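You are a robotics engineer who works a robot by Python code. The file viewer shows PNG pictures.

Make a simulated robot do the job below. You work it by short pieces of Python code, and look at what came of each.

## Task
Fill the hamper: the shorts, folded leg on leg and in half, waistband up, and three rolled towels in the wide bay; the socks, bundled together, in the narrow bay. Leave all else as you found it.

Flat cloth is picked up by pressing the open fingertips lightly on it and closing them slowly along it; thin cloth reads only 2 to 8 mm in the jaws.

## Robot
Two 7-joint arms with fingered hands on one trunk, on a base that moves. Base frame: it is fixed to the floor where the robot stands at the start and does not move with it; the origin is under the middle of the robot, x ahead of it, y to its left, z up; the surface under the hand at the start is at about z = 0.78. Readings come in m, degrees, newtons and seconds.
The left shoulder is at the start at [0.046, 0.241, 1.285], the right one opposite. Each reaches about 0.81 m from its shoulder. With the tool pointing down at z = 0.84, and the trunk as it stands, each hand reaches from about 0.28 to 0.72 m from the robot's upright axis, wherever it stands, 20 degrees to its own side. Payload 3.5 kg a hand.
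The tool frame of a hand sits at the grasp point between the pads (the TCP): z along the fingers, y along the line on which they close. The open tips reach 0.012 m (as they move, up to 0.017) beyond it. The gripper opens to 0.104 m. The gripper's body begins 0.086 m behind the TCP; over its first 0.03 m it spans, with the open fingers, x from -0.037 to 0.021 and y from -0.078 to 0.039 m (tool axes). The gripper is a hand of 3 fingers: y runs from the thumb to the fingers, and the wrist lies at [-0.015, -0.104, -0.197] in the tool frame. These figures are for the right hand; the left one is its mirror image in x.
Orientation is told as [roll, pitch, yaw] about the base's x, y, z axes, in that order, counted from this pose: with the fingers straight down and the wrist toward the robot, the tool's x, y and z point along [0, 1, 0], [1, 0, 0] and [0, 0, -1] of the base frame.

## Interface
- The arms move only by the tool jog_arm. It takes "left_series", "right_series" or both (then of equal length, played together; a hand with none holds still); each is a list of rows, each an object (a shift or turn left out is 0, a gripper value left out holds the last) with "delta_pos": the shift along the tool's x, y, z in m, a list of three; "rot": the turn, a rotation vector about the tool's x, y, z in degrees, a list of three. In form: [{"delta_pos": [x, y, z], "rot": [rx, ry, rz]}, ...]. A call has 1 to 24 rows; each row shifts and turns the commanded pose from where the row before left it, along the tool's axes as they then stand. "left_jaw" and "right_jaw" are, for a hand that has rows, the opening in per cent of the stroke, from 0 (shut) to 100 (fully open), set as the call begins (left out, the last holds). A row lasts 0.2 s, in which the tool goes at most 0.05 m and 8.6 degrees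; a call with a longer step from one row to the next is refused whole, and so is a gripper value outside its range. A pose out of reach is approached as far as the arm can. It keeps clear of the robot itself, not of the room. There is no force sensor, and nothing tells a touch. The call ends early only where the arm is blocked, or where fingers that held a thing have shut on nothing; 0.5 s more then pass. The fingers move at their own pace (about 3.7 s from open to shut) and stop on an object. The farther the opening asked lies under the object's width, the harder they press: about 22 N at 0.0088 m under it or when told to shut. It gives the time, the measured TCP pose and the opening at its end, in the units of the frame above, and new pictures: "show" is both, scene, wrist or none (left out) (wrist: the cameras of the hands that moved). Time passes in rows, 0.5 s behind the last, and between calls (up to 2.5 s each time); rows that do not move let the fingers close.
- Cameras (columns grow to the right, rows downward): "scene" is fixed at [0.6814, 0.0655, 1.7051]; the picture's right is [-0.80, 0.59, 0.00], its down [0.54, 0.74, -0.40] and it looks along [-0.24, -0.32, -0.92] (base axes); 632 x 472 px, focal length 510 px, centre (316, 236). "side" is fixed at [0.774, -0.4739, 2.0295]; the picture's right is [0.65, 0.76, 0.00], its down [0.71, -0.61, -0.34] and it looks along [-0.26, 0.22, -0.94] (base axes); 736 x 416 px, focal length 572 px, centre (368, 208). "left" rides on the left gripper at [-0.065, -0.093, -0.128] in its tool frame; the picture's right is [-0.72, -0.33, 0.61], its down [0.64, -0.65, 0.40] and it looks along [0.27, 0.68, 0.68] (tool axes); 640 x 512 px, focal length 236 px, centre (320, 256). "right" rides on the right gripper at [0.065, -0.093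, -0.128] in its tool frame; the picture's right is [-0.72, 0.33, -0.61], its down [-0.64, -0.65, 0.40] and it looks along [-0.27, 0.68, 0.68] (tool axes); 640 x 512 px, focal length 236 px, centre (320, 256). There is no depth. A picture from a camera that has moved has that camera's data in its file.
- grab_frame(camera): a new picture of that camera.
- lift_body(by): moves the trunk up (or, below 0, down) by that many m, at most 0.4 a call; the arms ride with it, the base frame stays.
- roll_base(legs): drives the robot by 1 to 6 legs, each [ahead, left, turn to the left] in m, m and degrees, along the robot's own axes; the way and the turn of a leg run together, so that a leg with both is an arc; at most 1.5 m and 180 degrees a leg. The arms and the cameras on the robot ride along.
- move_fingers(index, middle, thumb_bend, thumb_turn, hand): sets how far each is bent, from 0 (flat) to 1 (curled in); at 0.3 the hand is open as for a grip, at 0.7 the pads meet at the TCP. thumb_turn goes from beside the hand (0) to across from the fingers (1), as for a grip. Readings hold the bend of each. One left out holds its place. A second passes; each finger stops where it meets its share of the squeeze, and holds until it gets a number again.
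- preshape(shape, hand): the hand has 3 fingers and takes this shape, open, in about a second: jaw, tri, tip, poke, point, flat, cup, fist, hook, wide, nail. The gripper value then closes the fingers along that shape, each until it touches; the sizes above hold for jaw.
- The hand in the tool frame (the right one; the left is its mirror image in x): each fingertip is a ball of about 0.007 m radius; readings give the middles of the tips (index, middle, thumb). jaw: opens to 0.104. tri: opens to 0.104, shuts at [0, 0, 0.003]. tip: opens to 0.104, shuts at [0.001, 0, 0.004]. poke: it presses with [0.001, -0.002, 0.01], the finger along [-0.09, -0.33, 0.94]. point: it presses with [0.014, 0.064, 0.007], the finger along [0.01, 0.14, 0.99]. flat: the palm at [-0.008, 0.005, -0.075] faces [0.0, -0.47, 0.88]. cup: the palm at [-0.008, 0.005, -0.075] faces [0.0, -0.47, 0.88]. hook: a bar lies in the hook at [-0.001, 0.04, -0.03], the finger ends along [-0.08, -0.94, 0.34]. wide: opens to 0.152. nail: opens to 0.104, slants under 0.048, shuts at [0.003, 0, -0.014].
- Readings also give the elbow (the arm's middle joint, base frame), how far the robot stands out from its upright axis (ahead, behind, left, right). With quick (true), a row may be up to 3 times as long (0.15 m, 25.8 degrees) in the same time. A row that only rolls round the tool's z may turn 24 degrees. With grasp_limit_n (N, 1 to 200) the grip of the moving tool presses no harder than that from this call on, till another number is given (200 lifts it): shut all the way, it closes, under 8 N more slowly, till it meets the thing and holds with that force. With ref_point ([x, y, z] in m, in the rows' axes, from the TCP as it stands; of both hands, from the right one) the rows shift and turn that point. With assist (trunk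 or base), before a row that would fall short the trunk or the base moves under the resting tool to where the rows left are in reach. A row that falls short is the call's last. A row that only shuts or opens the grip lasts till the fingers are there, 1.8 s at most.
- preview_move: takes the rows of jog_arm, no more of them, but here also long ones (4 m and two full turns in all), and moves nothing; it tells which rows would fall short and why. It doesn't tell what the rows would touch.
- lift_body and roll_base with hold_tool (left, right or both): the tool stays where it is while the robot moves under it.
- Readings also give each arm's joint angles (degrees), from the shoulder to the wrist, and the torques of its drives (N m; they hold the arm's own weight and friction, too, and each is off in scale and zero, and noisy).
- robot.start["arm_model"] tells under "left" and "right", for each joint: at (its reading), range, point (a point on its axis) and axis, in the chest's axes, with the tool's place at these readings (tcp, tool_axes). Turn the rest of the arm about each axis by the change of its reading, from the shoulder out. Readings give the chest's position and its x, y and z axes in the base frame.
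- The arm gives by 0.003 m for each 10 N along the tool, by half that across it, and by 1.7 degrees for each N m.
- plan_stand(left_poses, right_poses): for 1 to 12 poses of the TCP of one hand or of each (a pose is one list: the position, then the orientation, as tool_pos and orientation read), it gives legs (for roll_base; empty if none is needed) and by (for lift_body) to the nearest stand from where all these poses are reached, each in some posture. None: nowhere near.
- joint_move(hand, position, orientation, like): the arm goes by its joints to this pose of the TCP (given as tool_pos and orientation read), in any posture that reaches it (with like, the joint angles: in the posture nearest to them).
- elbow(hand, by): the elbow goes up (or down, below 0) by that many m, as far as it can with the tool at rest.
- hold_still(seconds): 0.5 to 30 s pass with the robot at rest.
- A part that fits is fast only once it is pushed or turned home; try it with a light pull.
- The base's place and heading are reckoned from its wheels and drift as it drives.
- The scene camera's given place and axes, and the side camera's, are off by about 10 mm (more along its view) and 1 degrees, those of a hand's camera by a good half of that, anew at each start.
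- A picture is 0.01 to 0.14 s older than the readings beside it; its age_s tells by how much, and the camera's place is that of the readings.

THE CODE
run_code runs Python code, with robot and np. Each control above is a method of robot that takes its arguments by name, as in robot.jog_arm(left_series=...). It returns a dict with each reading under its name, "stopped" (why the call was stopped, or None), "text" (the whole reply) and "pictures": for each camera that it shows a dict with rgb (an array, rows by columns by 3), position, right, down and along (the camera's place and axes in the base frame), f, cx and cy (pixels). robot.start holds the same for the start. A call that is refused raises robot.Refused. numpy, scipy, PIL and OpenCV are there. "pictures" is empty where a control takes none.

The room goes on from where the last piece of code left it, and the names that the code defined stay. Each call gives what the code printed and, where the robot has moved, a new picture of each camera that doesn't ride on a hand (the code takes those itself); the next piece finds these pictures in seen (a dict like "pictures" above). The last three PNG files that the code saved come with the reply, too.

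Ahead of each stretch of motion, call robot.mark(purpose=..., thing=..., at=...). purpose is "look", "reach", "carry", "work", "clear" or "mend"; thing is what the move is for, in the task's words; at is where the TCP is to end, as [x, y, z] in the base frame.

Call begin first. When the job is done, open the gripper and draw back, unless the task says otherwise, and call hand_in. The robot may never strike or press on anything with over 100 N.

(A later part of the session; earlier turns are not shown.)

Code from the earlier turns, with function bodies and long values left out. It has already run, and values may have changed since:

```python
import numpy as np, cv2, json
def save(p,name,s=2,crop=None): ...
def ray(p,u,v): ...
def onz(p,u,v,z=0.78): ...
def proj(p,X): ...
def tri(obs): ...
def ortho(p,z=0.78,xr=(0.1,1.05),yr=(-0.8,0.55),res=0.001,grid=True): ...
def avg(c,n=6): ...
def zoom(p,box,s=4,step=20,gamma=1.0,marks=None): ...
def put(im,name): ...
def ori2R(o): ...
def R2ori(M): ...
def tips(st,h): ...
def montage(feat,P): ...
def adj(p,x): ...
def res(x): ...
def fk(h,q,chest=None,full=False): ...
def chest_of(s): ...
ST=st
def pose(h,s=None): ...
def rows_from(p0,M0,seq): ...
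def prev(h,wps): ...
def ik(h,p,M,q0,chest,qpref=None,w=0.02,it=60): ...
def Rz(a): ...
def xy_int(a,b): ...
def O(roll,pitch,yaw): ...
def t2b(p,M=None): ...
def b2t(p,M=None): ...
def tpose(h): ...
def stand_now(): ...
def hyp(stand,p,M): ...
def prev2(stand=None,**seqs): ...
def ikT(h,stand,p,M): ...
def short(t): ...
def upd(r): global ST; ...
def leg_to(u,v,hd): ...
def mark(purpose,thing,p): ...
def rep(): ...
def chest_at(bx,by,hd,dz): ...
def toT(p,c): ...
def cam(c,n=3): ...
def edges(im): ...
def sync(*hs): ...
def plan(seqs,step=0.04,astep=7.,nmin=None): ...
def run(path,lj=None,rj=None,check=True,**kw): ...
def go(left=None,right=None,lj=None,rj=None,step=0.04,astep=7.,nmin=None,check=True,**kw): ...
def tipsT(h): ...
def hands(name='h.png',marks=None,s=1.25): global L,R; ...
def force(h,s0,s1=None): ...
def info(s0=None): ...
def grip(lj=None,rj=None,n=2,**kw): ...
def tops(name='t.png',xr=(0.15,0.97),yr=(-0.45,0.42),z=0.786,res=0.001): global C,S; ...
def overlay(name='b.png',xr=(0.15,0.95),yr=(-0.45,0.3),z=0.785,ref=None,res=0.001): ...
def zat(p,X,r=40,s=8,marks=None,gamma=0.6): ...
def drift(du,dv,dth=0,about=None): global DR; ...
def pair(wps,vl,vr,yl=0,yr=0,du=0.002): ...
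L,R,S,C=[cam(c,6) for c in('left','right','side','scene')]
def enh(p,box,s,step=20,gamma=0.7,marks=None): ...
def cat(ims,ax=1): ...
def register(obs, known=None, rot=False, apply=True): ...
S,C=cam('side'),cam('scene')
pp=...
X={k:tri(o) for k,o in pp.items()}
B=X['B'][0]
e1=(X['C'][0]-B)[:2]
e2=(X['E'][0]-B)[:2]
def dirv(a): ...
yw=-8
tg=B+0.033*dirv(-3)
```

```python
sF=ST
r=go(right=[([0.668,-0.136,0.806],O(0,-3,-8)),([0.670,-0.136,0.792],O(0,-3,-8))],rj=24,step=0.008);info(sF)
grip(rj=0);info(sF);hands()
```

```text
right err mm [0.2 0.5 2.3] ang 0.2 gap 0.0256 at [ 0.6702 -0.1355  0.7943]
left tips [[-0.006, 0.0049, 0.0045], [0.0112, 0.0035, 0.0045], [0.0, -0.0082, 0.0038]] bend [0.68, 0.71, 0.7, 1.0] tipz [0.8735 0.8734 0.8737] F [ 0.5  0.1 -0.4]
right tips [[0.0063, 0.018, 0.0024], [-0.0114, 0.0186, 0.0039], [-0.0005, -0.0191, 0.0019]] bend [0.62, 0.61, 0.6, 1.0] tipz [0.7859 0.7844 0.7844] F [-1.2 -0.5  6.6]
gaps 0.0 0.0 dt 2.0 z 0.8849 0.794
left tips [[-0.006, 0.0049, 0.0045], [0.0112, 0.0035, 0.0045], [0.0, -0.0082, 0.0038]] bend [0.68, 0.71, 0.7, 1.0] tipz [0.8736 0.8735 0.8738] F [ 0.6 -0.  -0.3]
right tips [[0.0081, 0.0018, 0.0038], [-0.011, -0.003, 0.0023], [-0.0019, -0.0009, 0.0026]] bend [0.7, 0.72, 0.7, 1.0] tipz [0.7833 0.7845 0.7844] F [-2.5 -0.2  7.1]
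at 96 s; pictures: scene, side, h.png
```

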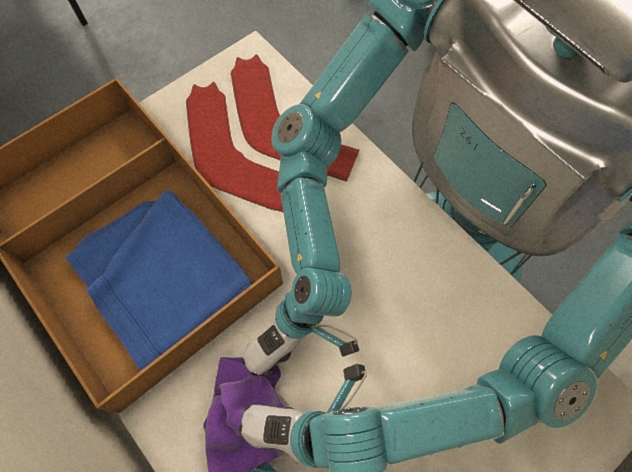

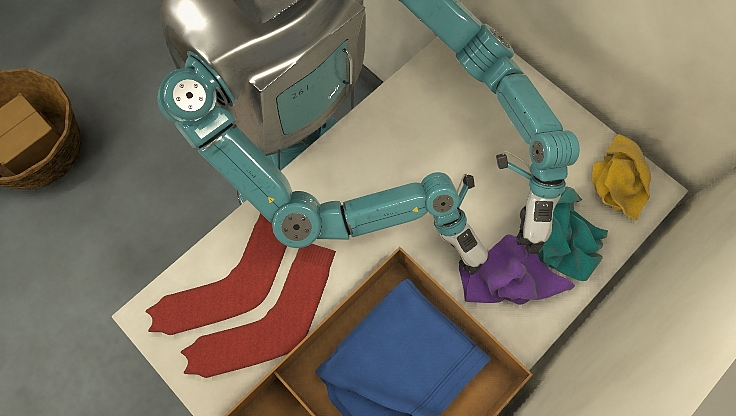

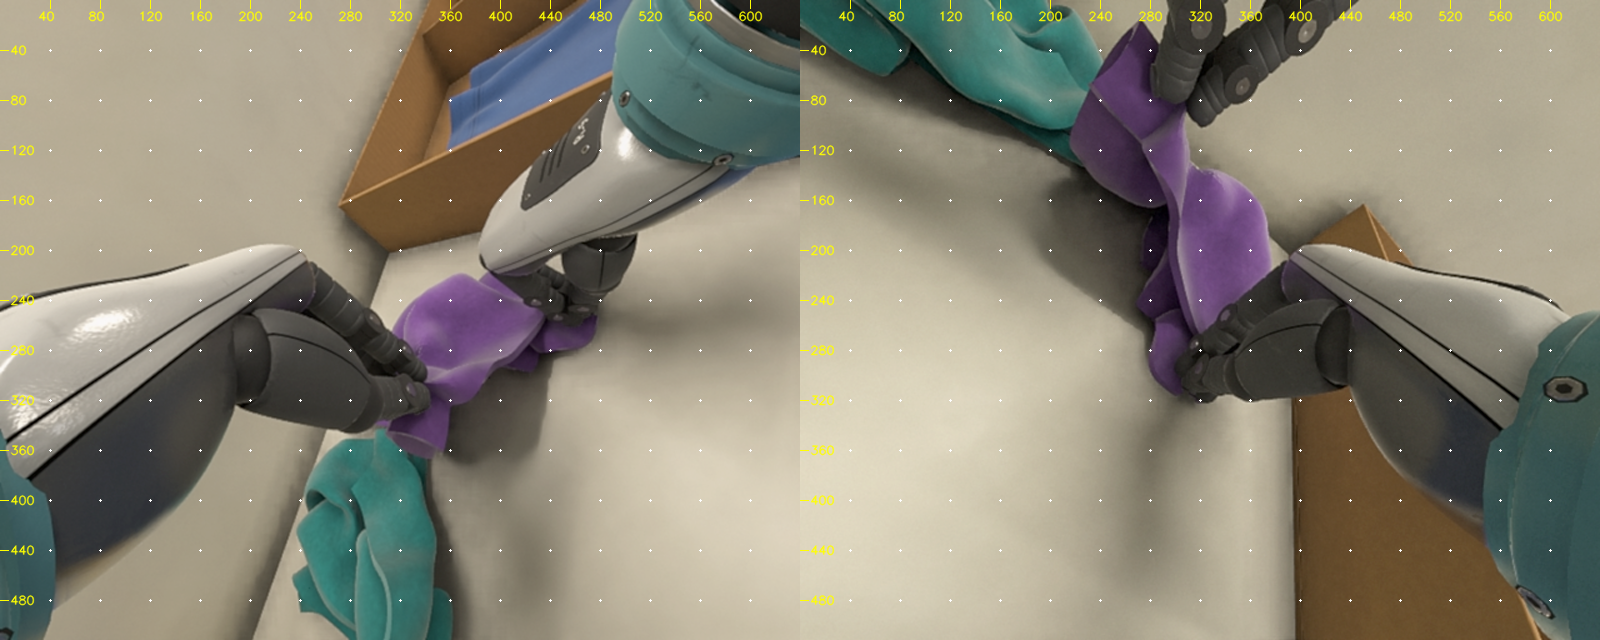

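```python
mark('work','purple towel',[0.64,-0.16,0.85])
r=go(left=[([0.715,-0.035,0.895],O(0,-4,-45)),([0.69,-0.01,0.915],O(0,-6,-42))],right=[([0.666,-0.138,0.815],O(0,-3,-6)),([0.645,-0.155,0.855],O(0,-5,5))],step=0.015)
info();hands()
```

```text
left err mm [ 0.1  0.5 -1. ] ang 0.4 gap 0.0 at [ 0.6901 -0.0095  0.914 ]
right err mm [ 0.  -0.2 -0.4] ang 0.2 gap 0.0 at [ 0.645  -0.1552  0.8546]
left tips [[-0.006, 0.0049, 0.0045], [0.0112, 0.0035, 0.0045], [0.0, -0.0082, 0.0038]] bend [0.68, 0.71, 0.7, 1.0] tipz [0.903  0.9029 0.9024] F 
right tips [[0.007, 0.0057, 0.0045], [-0.0107, 0.0004, 0.0016], [0.0001, -0.0022, 0.0018]] bend [0.69, 0.72, 0.7, 1.0] tipz [0.8436 0.846  0.8456] F
at 98 s; pictures: scene, side, h.png
```

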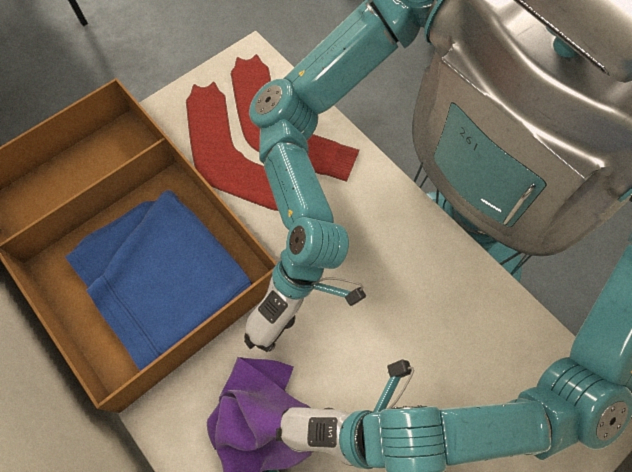

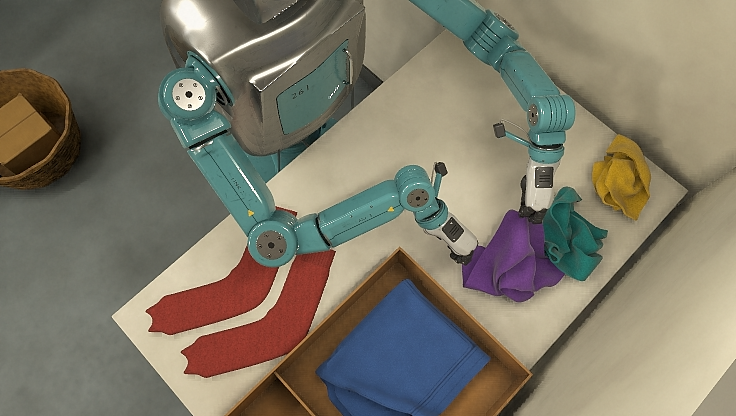

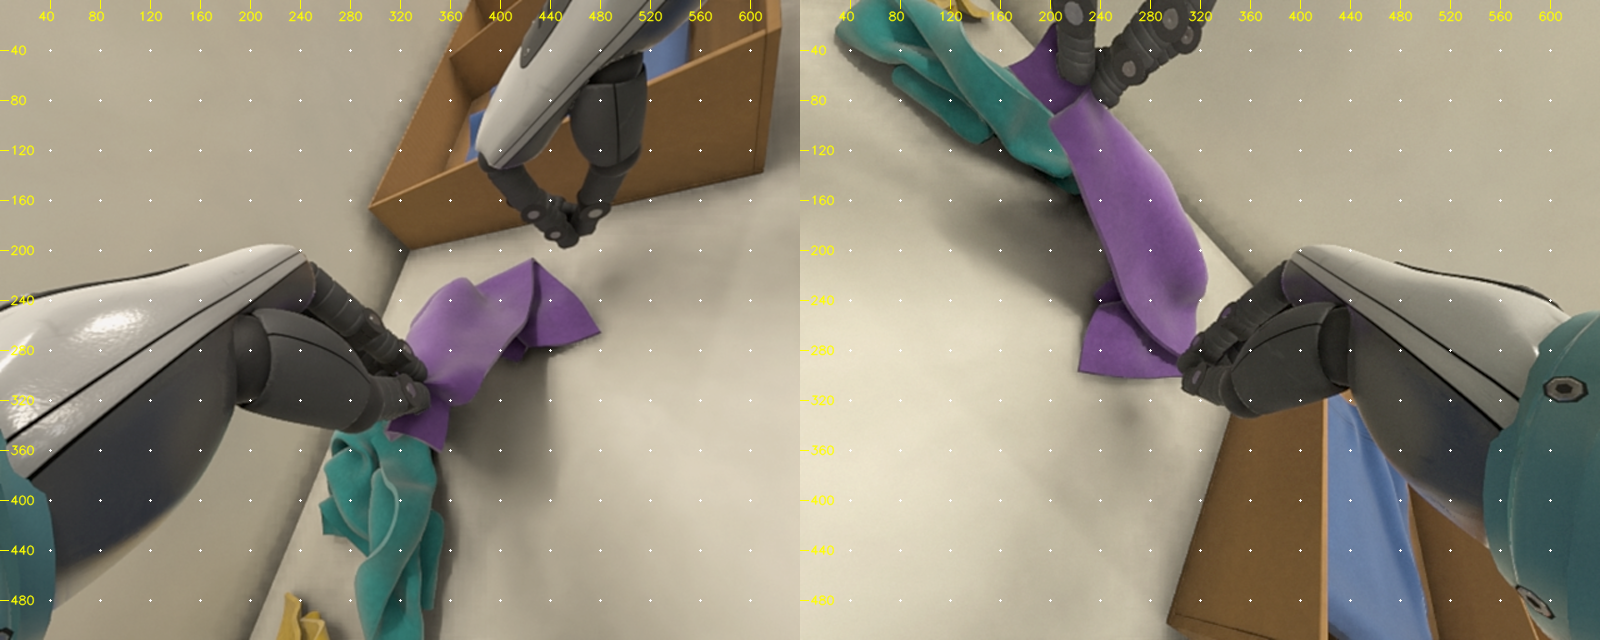

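```python
mark('mend','purple towel',[0.67,-0.125,0.825])
r=go(left=[([0.725,-0.04,0.945],O(0,-14,-40))],right=[([0.65,-0.14,0.845],O(0,-2,-12))],rj=42,step=0.015,nmin=6)
hands(marks=[[*t[:2],0.786] for t in tipsT('right')])
put(cat([ortho(p,0.787,(0.60,0.80),(-0.22,-0.02),0.0003) for p in (L,R)]),'b.png')
```

```text
left err mm [ 0.2  0.3 -0.2] ang 0.1 gap 0.0 at [ 0.7252 -0.0397  0.9448]
right err mm [-0.3 -0.  -0.5] ang 0.1 gap 0.0448 at [ 0.6497 -0.14    0.8445]
at 100 s; pictures: scene, side, h.png, b.png
```

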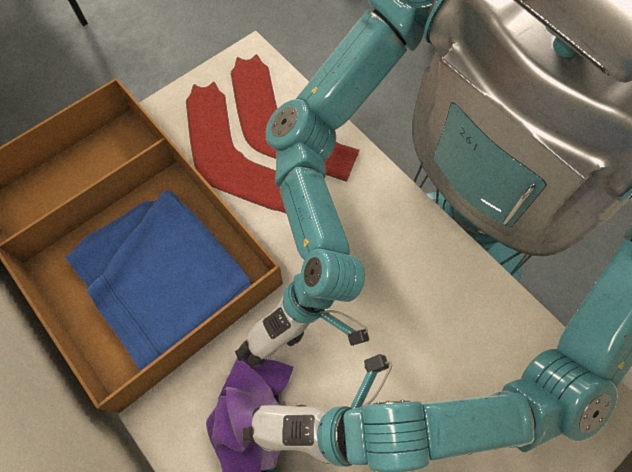

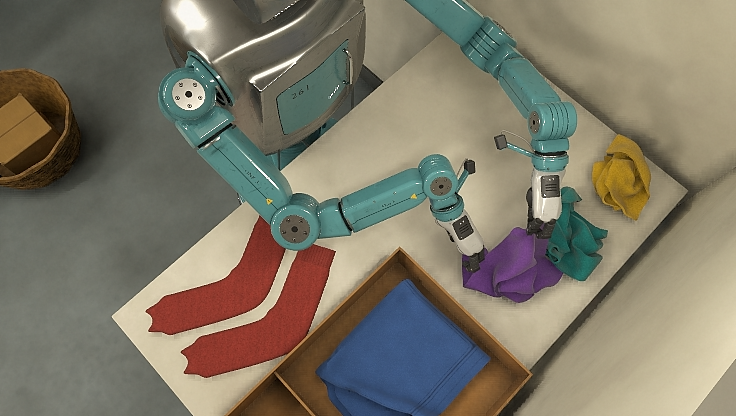

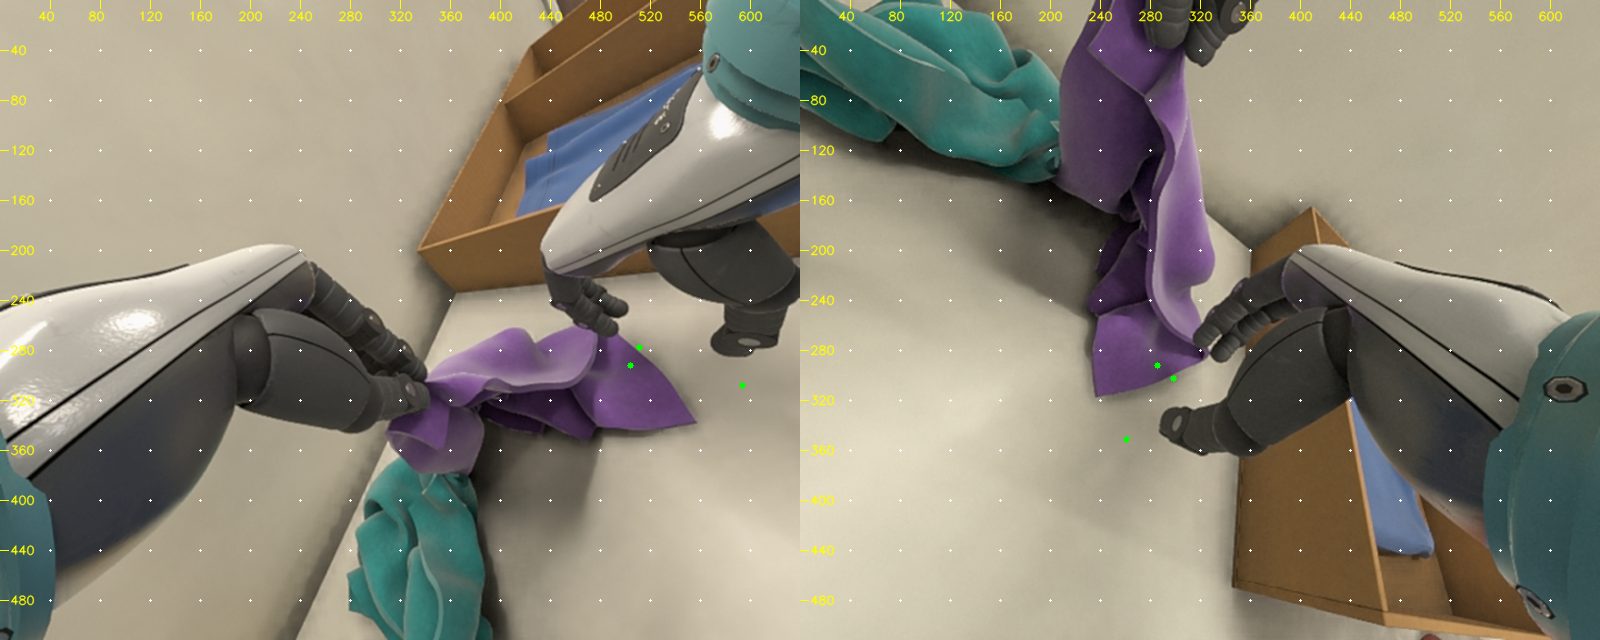

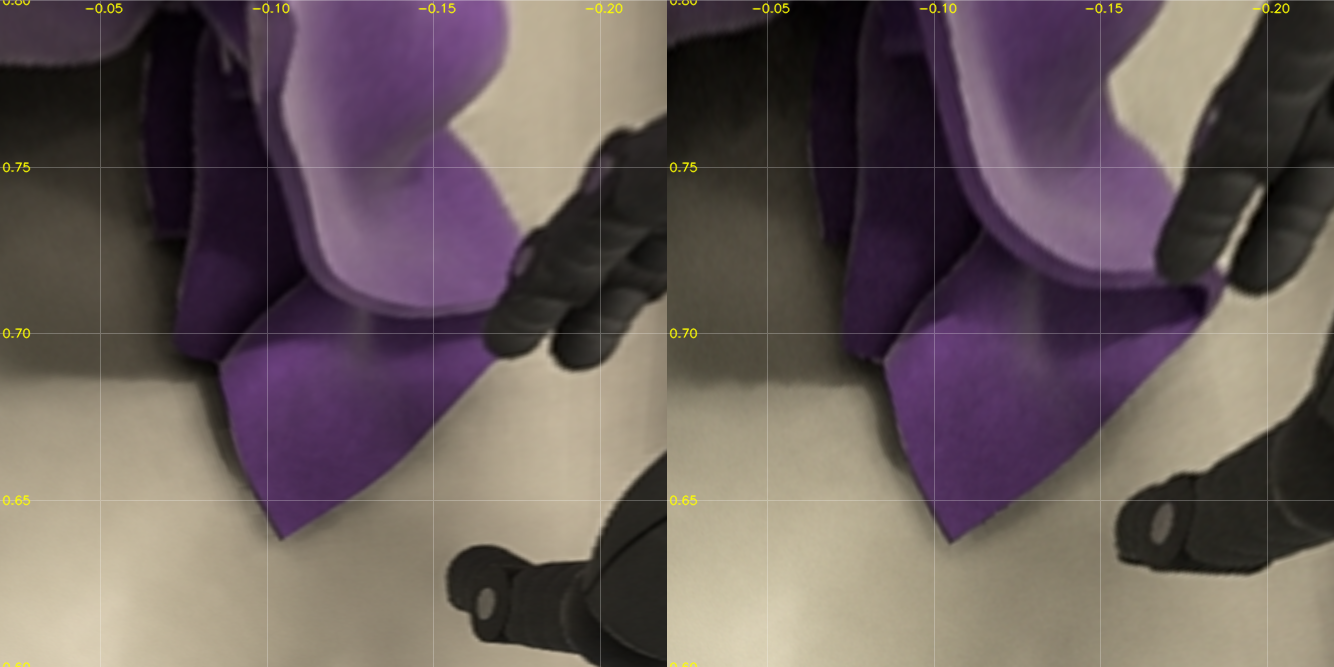

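```python
r=go(right=[([0.667,-0.1225,0.815],O(0,-2,-24))],rj=37,step=0.015)
if r:
    sF=ST
    r=go(right=[([0.670,-0.121,0.7915],O(0,-2,-24))],step=0.01);info(sF)
    hands('h0.png')
    grip(rj=0);info(sF);hands()
```

```text
right err mm [-0.4  0.1 -0.6] ang 0.3 gap 0.0376 at [ 0.6666 -0.1224  0.8144]
right err mm [0.3 0.6 3. ] ang 0.1 gap 0.037 at [ 0.6703 -0.1204  0.7945]
left tips [[-0.006, 0.0049, 0.0045], [0.0112, 0.0035, 0.0045], [0.0, -0.0082, 0.0038]] bend [0.68, 0.71, 0.7, 1.0] tipz [0.9346 0.9343 0.9321] F [ 0.3 -0.6 -0.7]
right tips [[0.0056, 0.0255, 0.005], [-0.0112, 0.0264, 0.0034], [-0.0005, -0.0276, 0.0034]] bend [0.55, 0.55, 0.56, 1.0] tipz [0.7834 0.7851 0.7831] F [-3.  -0.5  9.8]
gaps 0.0 0.0 dt 2.6 z 0.9449 0.7947
left tips [[-0.006, 0.0049, 0.0045], [0.0112, 0.0035, 0.0045], [0.0, -0.0082, 0.0038]] bend [0.68, 0.71, 0.7, 1.0] tipz [0.9347 0.9344 0.9322] F [ 0.7 -0.8 -0.7]
right tips [[0.0063, 0.0036, 0.0037], [-0.0099, 0.0003, 0.0023], [0.0001, -0.012, 0.004]] bend [0.69, 0.72, 0.7, 1.0] tipz [0.7841 0.7854 0.7833] F [-2.2  0.5  8.8]
at 105 s; pictures: scene, side, h0.png, h.png
```

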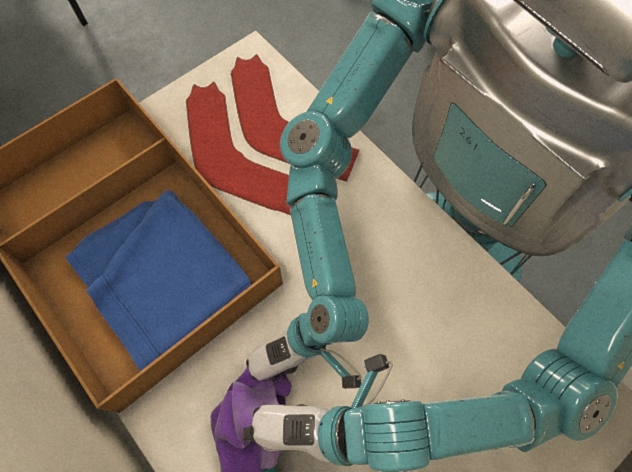

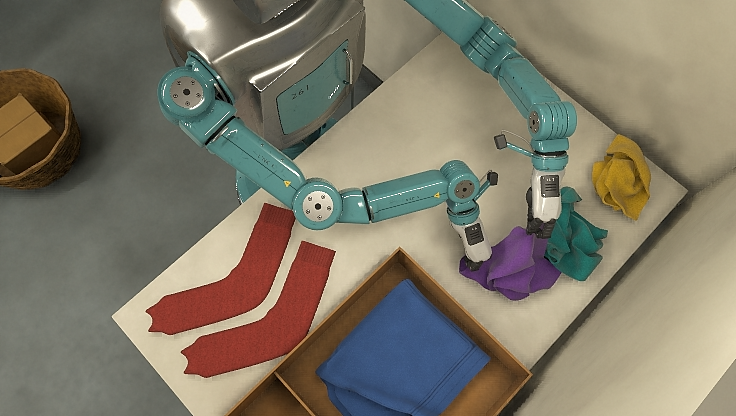

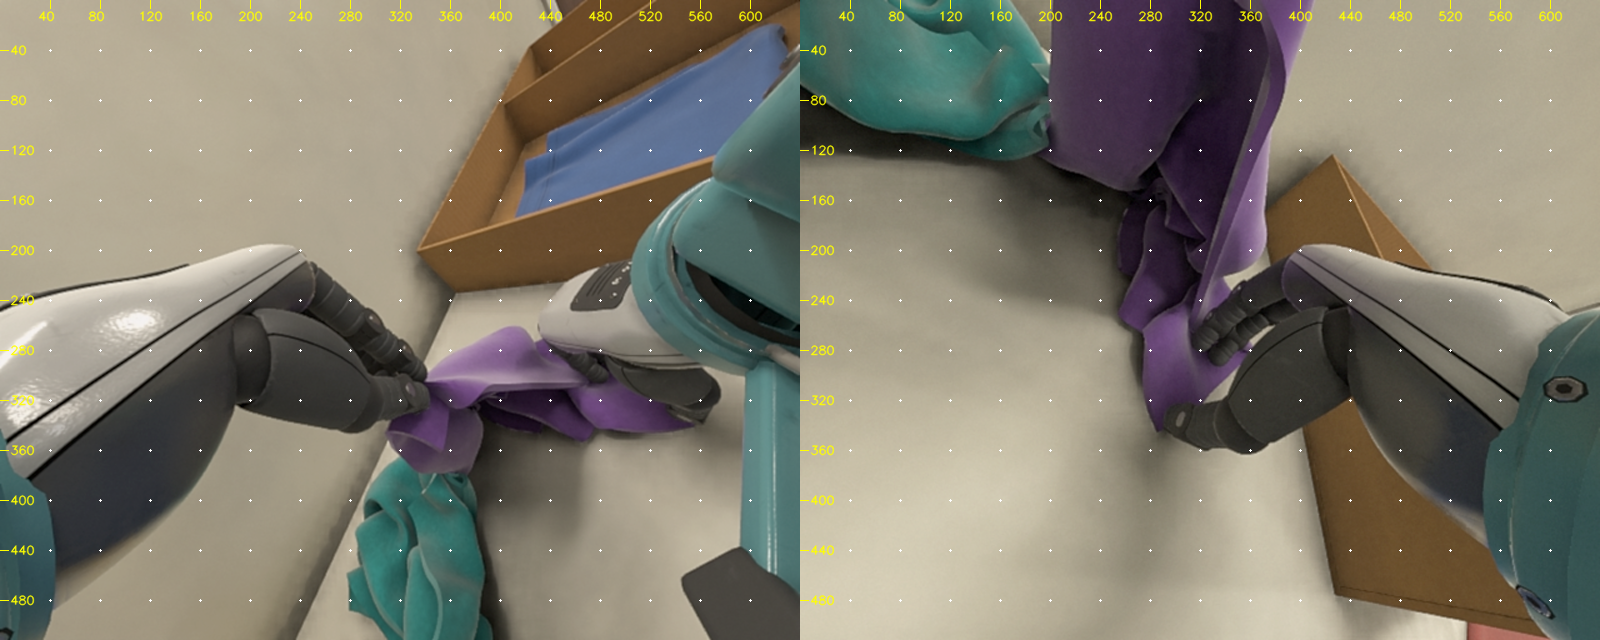

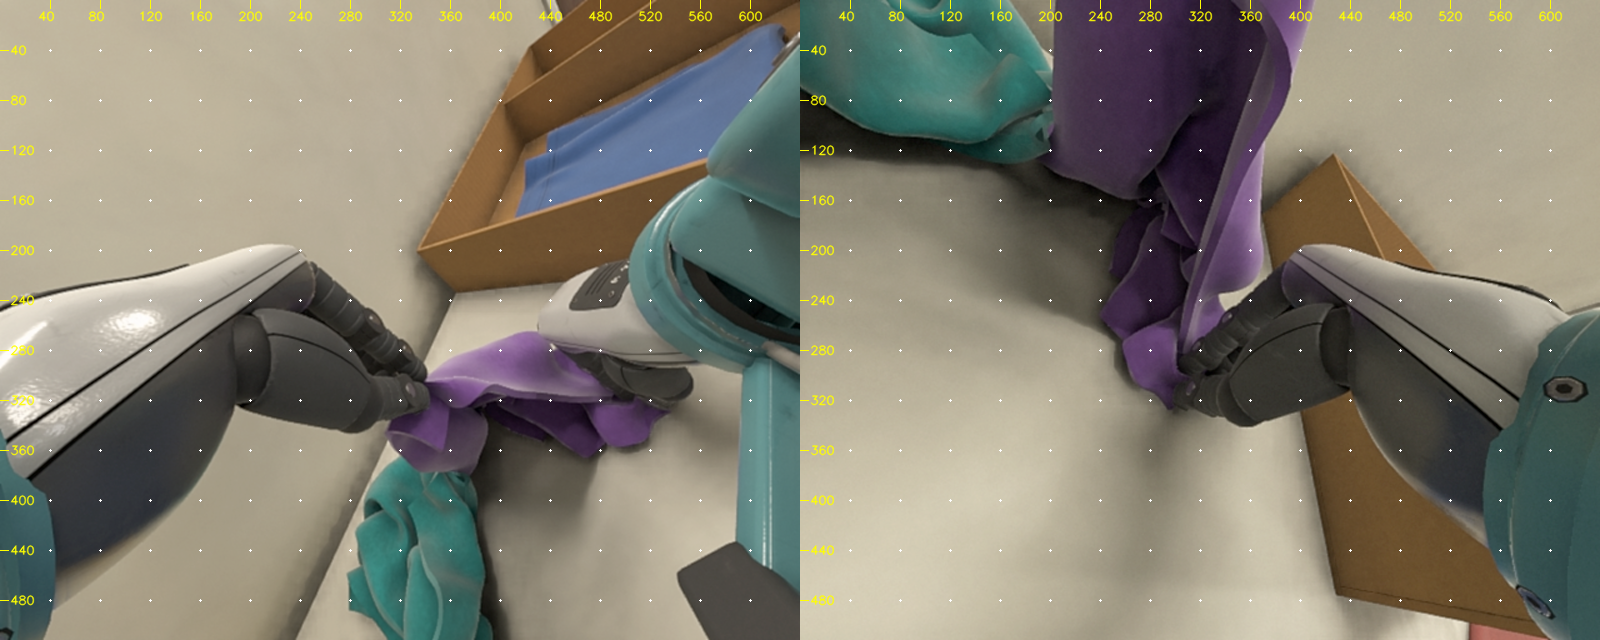

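```python
mark('work','purple towel',[0.60,-0.17,0.95])
r=go(left=[([0.715,-0.02,0.955],O(0,-15,-40)),([0.65,0.02,0.99],O(0,-22,-38))],right=[([0.662,-0.128,0.825],O(0,-3,-14)),([0.61,-0.165,0.93],O(0,-12,18))],step=0.02)
info();hands()
```

```text
left err mm [-0.5  0.6 -0.7] ang 0.2 gap 0.0 at [0.6495 0.0206 0.9893]
right err mm [-0.1  0.5 -0.5] ang 0.3 gap 0.0 at [ 0.6099 -0.1645  0.9295]
left tips [[-0.0058, 0.0039, 0.0047], [0.0112, 0.0035, 0.0045], [0.0, -0.0082, 0.0038]] bend [0.68, 0.7, 0.7, 1.0] tipz [0.9794 0.9794 0.9757] F 
right tips [[0.0066, 0.0047, 0.0053], [-0.0109, 0.0, 0.0029], [0.001, -0.0121, 0.0039]] bend [0.68, 0.72, 0.69, 1.0] tipz [0.9183 0.9196 0.9162] F
at 108 s; pictures: scene, side, h.png
```

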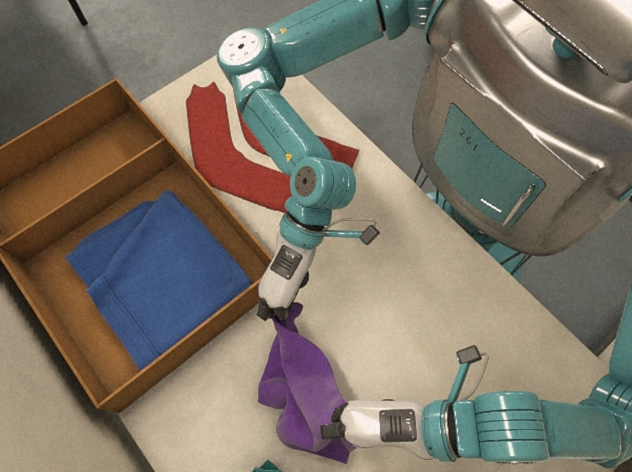

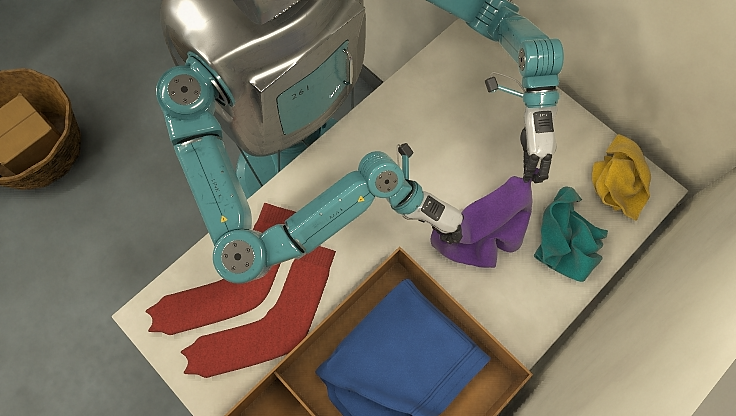

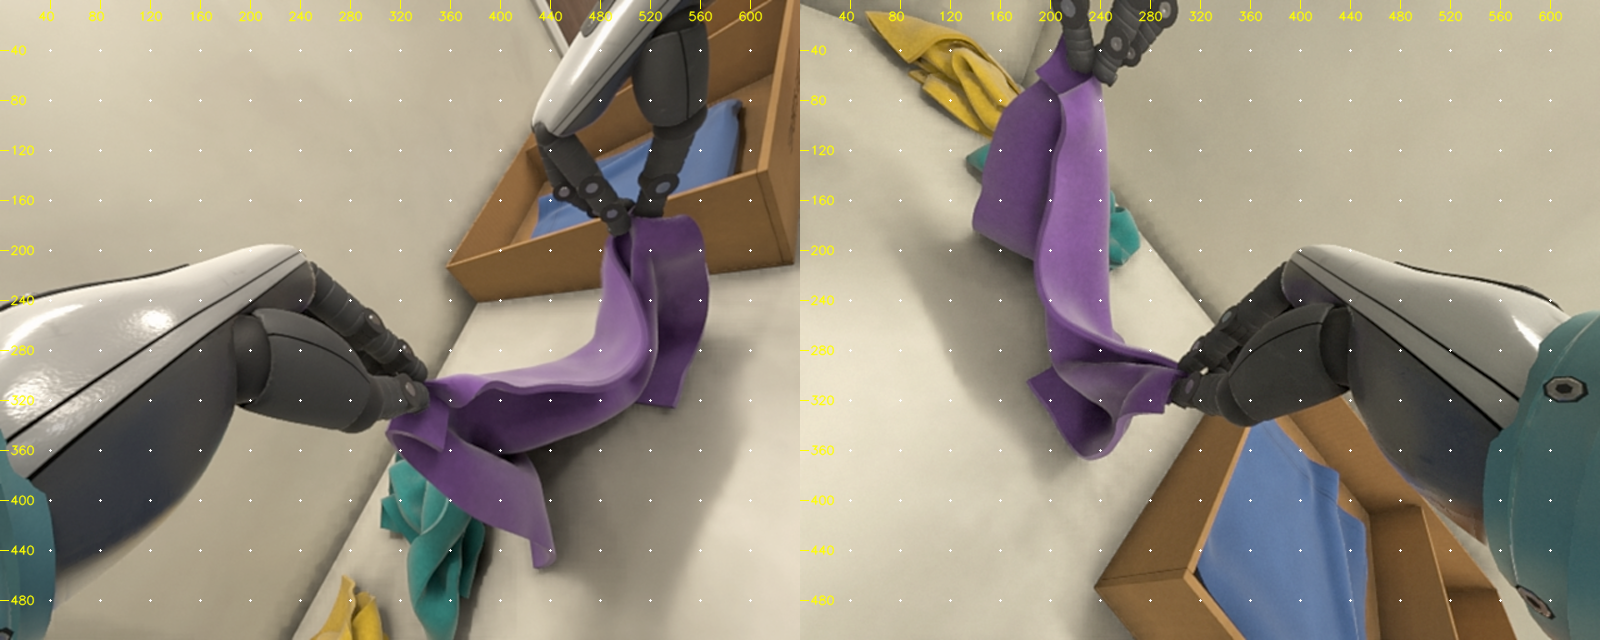

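```python
r=go(left=[([0.64,0.06,1.09],O(0,-38,-32))],right=[([0.635,-0.185,1.09],O(0,-36,35))],step=0.025)
rep();print(ST['stands out']);hands()
```

```text
left err mm [-0.5  0.5 -0.7] ang 0.3 gap 0.0 at [0.6395 0.0605 1.0893]
right err mm [ 0.1 -0.3  0. ] ang 0.3 gap 0.0 at [ 0.6351 -0.1853  1.09  ]
left [0.6395 0.0605 1.0893] [ -0.2 -37.8 -32. ] gap 0.0 q [57.5, 40.2, -15.3, 115.6, 57.8, -64.4, 8.3] elbow [0.32 0.29 0.98]
right [ 0.6351 -0.1853  1.09  ] [  0.2 -36.2  34.8] gap 0.0 q [89.9, 41.0, -62.9, 116.3, 42.4, -53.9, 46.7] elbow [ 0.38 -0.55  1.09]
stand [ 0.039 -0.139  0.361 -0.159] t 109.7
[0.63, 0.24, 0.5, 0.49]
at 110 s; pictures: scene, side, h.png
```

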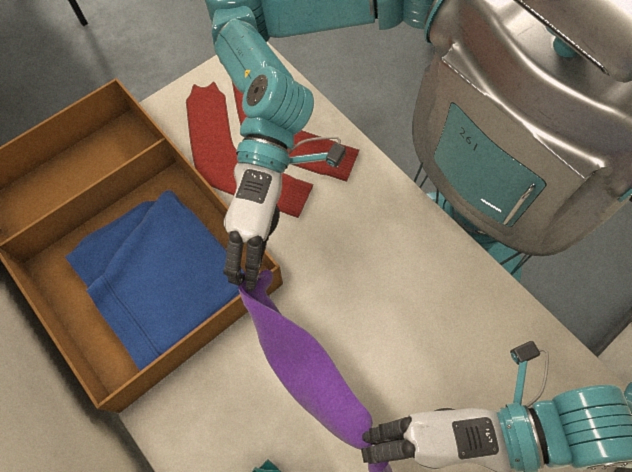

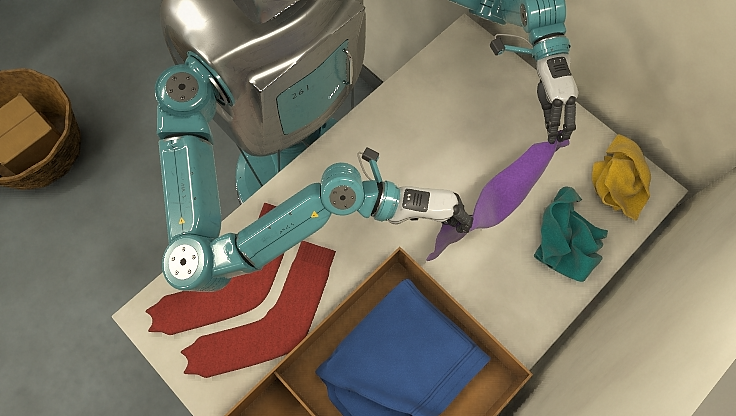

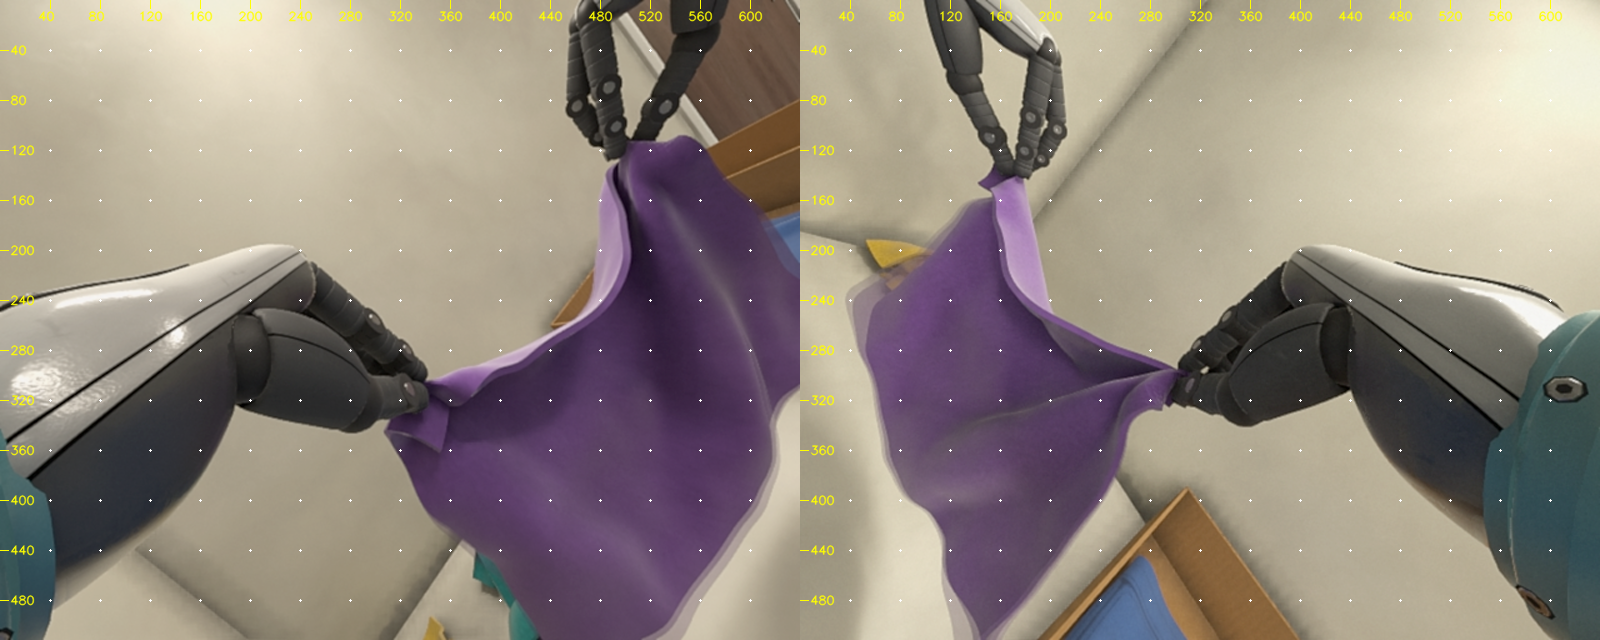

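```python
L,R,S,C=[cam(c,1) for c in('left','right','side','scene')]
put(cat([enh(L,(280,80,640,512),2,40),enh(R,(20,100,380,512),2,40)]),'a.png')
put(cat([enh(S,(410,110,590,280),5),enh(C,(220,250,410,472),4)]),'b.png')
```

```text
at 113 s; pictures: a.png, b.png
```

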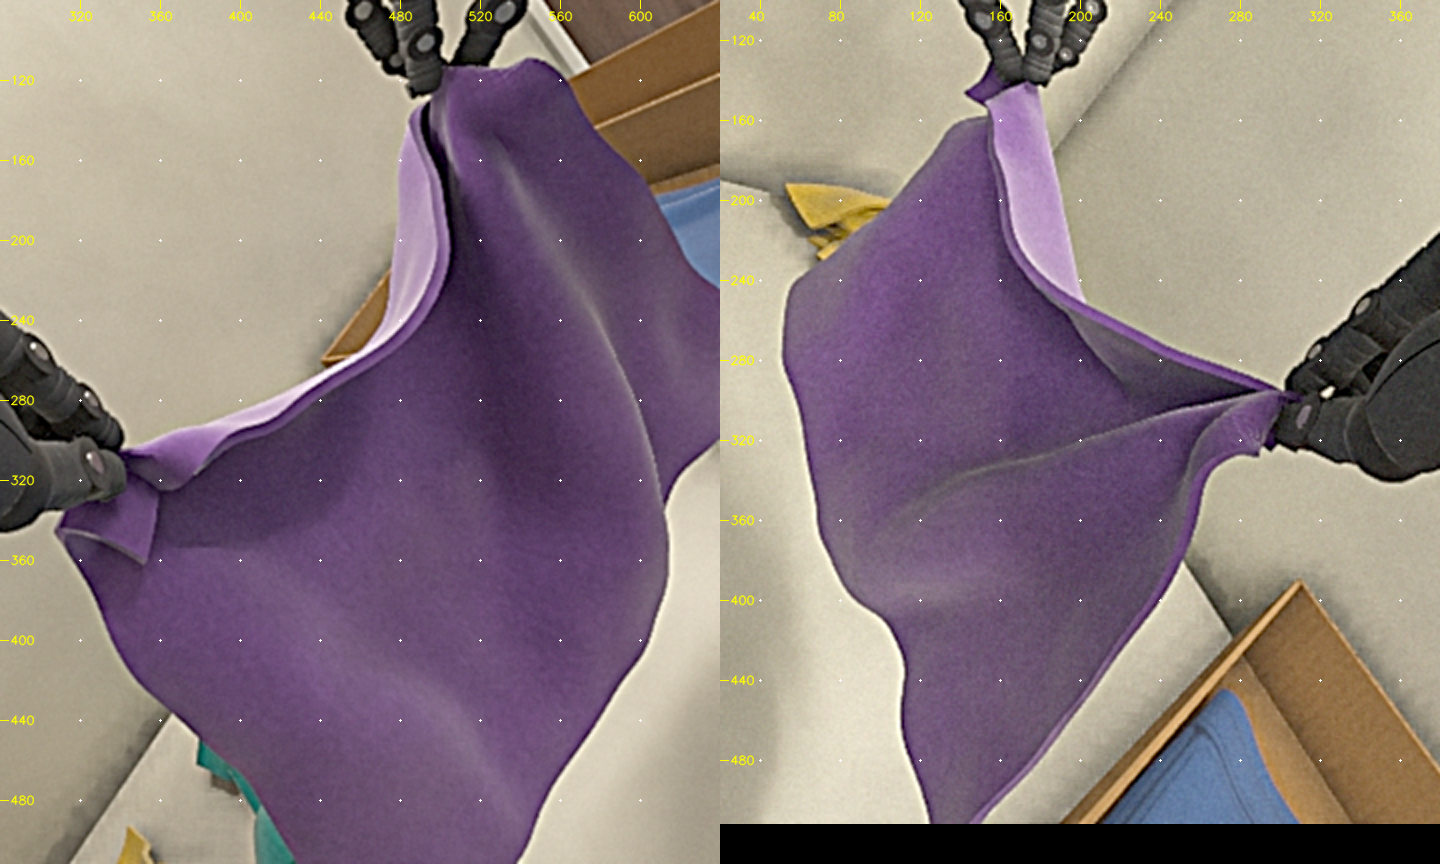

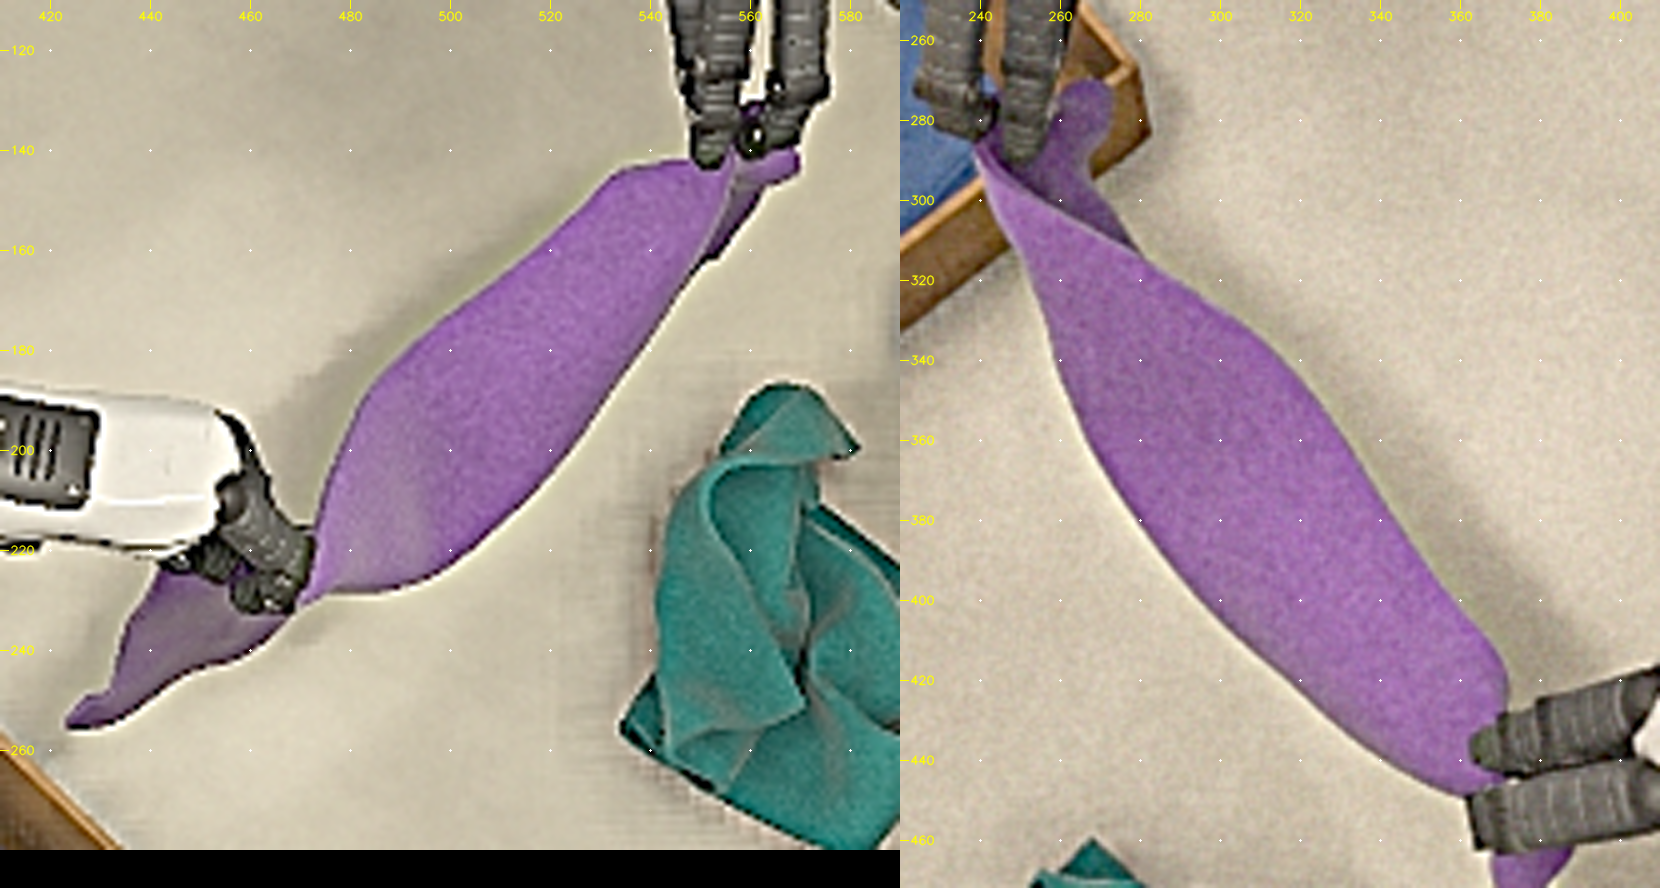

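```python
def onu(p,a,b,u):
    o,d=ray(p,a,b);return o+d*(u-o[0])/d[0]
for u in (0.60,0.63,0.66): print(u,onu(R,52,270,u).round(3),onu(R,55,243,u).round(3),onu(R,112,425,u).round(3),onu(R,85,395,u).round(3),onu(L,612,340,u).round(3),onu(L,640,305,u).round(3))
print(tri([(S,423,254),(C,267,270)]),tri([(R,112,425),(L,612,340)]))
print('edge',[tri(o)[0].round(3) for o in ([(L,490,250),(R,230,272)],[(L,400,300),(R,163,205)])])
print('fold',tri([(S,505,220),(C,275,375)]),tri([(S,483,188),(C,312,337)]))
import shutil;print(shutil.which('gcc'),shutil.which('cc'))
try:
    import numba;print(numba.__version__)
except Exception as e: print(e)
```

```text
0.6 [0.6   0.013 0.916] [0.6   0.034 0.933] [ 0.6   -0.15   0.916] [ 0.6   -0.113  0.9  ] [ 0.6   -0.072  0.914] [ 0.6   -0.121  0.901]
0.63 [0.63  0.067 0.865] [0.63  0.093 0.886] [ 0.63  -0.134  0.864] [ 0.63  -0.089  0.845] [ 0.63  -0.112  0.858] [ 0.63  -0.173  0.841]
0.66 [0.66  0.121 0.813] [0.66  0.151 0.838] [ 0.66  -0.117  0.813] [ 0.66  -0.064  0.79 ] [ 0.66  -0.152  0.802] [ 0.66  -0.225  0.782]
(array([ 0.5937094 , -0.2295207 ,  0.93379266]), [0.0116, 0.0116]) (array([ 0.64221655, -0.12595972,  0.83911955]), [0.002, 0.002])
edge [array([ 0.659, -0.092,  1.015]), array([0.65 , 0.011, 1.032])]
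fold (array([ 0.67482935, -0.08360346,  0.98898412]), [0.0005, 0.0005]) (array([ 0.60749114, -0.08386502,  1.03330569]), [0.0001, 0.0001])
None None
No module named 'numba'
at 113 s; pictures: none, as the robot has not moved
```

```python
dz=stand_now()[3]
for B in [(-0.02,-0.36,35,dz),(0.0,-0.40,45,dz),(0.0,-0.42,52,dz),(-0.03,-0.30,30,dz)]:
    wl=[(0.105,1.06,-30,45),(0.07,1.0,-30,50),(-0.03,0.90,-20,55),(-0.14,0.805,-8,55)]
    wr=[(0.105,1.06,-30,85),(0.07,1.0,-30,90),(-0.03,0.90,-20,100),(-0.14,0.805,-8,105)]
    Ls=[([0.35,v,z],O(0,p,y)) for v,z,p,y in wl];Rs=[([0.622,v,z],O(0,p,y)) for v,z,p,y in wr]
    print(B,short(prev2(B,left=Ls,right=Rs)))
    for h,s in (('left',Ls),('right',Rs)):
        for p,M in s[::3]: print('  ',h,*ikT(h,B,p,M))
```

```text
(-0.02, -0.36, 35, -0.1594) right hand would fall short: row 1, 2 (row 1: the arm is stretched; short by 0.015 m and 1.0 degrees; another posture of the arm reaches the last pose; with assist the robot looks for a place from which the row
   left [  53.   -3.  -18.  127.  -20. -105.   14.] 0.0 [ 0.11 -0.01  0.92] [ 0.21 -0.02  1.18]
   left [ 13. -23. -47. 106. -55. -96.  47.] 0.0 [ 0.02 -0.21  0.85] [ 0.26 -0.24  0.99]
   right [105. -11.  21.   4.  31. -49. -57.] 0.0251 [ 0.41 -0.3   1.17] [ 0.6  -0.1   1.18]
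   right [ 64.   6.   6.  46.  43. -89. -75.] 0.0 [ 0.42 -0.39  0.97] [ 0.67 -0.26  0.99]
(0.0, -0.4, 45, -0.1594) every row is in reach
   left [ 56.  -4. -21. 117. -11. -98.  16.] 0.0 [ 0.08 -0.03  0.93] [ 0.21 -0.02  1.18]
   left [ 15. -23. -48. 104. -49. -92.  42.] 0.0 [ 0.01 -0.24  0.86] [ 0.26 -0.24  0.99]
   right [ 94.  -6.  14.  27.  30. -58. -47.] 0.0001 [ 0.43 -0.28  1.11] [ 0.62 -0.08  1.18]
   right [ 53.  16.   3.  65.  52. -89. -63.] 0.0 [ 0.44 -0.42  0.93] [ 0.67 -0.26  0.99]
(0.0, -0.42, 52, -0.1594) every row is in reach
   left [ 59.  -8. -23. 107.  -9. -90.  17.] 0.0 [ 0.05 -0.05  0.94] [ 0.21 -0.02  1.18]
   left [ 21. -23. -52.  98. -42. -92.  43.] 0.0 [ 0.01 -0.24  0.86] [ 0.26 -0.24  0.99]
   right [ 87.   1.   9.  41.  33. -64. -40.] 0.0001 [ 0.44 -0.27  1.08] [ 0.62 -0.08  1.18]
   right [ 47.  23.   5.  71.  57. -88. -59.] 0.0 [ 0.45 -0.43  0.92] [ 0.67 -0.26  0.99]
(-0.03, -0.3, 30, -0.1594) right hand would fall short: row 1 (row 1: the arm is stretched; short by 0.004 m and 0.0 degrees; another posture of the arm reaches the last pose; with assist the robot looks for a place from which the rows a
   left [  49.  -11.  -21.  132.  -35. -109.    9.] 0.0 [ 0.14 -0.01  0.91] [ 0.21 -0.02  1.18]
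   left [  16.  -23.  -53.  102.  -56. -104.   56.] 0.0 [ 0.03 -0.15  0.86] [ 0.26 -0.24  0.99]
   right [ 95. -14.  16.  24.  33. -61. -54.] 0.0159 [ 0.39 -0.26  1.12] [ 0.61 -0.09  1.18]
   right [ 66.   6.   7.  43.  43. -92. -80.] 0.0001 [ 0.41 -0.36  0.97] [ 0.67 -0.26  0.99]
at 114 s; pictures: scene, side
```

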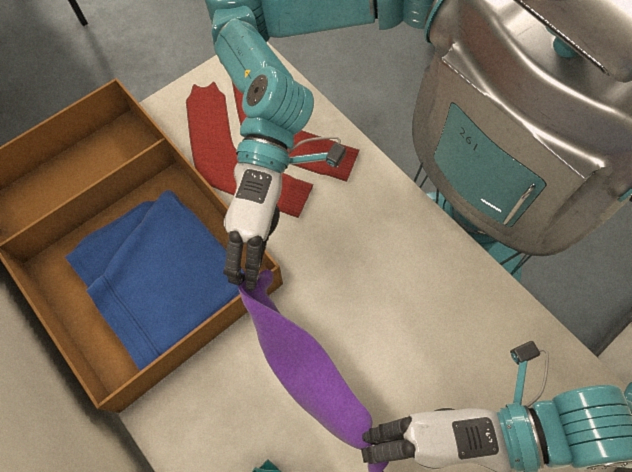

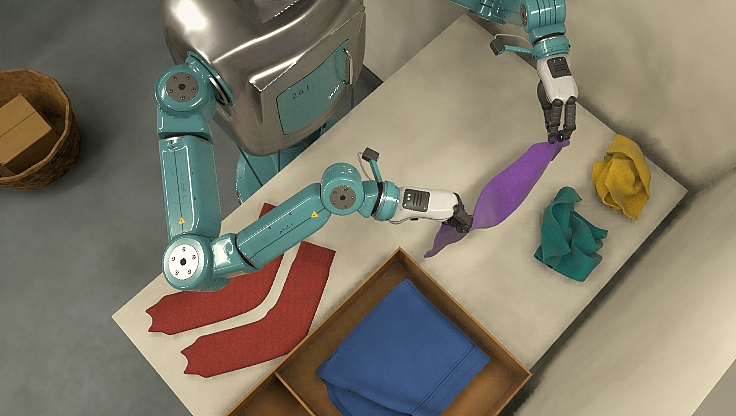

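```python
mark('carry','purple towel',[0.622,0.105,1.06])
upd(robot.roll_base(legs=[leg_to(0.0,-0.42,49)]));sync();rep()
r=go(left=[([0.35,0.115,1.075],O(0,-32,42))],right=[([0.622,0.105,1.075],O(0,-32,88))],step=0.025,astep=5)
rep();hands()
```

```text
left [0.2368 0.1607 1.0889] [ -0.2 -37.8  18.1] gap 0.0 q [57.5, 40.2, -15.3, 115.6, 57.8, -64.4, 8.3] elbow [-0.15  0.06  0.98]
right [ 0.4222 -0.      1.0895] [  0.3 -36.2  84.8] gap 0.0 q [89.9, 41.0, -62.9, 116.3, 42.3, -54.0, 46.8] elbow [ 0.54 -0.43  1.09]
stand [ 3.0000e-03 -4.2700e-01  5.0661e+01 -1.5900e-01] t 116.6
left err mm [-0.7 -0.8  0.2] ang 0.2 gap 0.0 at [0.3493 0.1142 1.0752]
right err mm [-0.8 -0.5  1.1] ang 0.4 gap 0.0 at [0.6212 0.1045 1.0761]
left [0.3493 0.1142 1.0752] [ -0.1 -31.8  42. ] gap 0.0 q [71.2, 14.6, -38.0, 109.7, 12.0, -88.3, 37.3] elbow [0.   0.04 0.99]
right [0.6212 0.1045 1.0761] [ -0.  -32.2  88.4] gap 0.0 q [99.0, 17.9, -57.7, 36.2, 95.7, -43.6, -34.4] elbow [ 0.49 -0.32  1.12]
stand [ 3.0000e-03 -4.2800e-01  5.0661e+01 -1.6000e-01] t 119.3
at 120 s; pictures: scene, side, h.png
```

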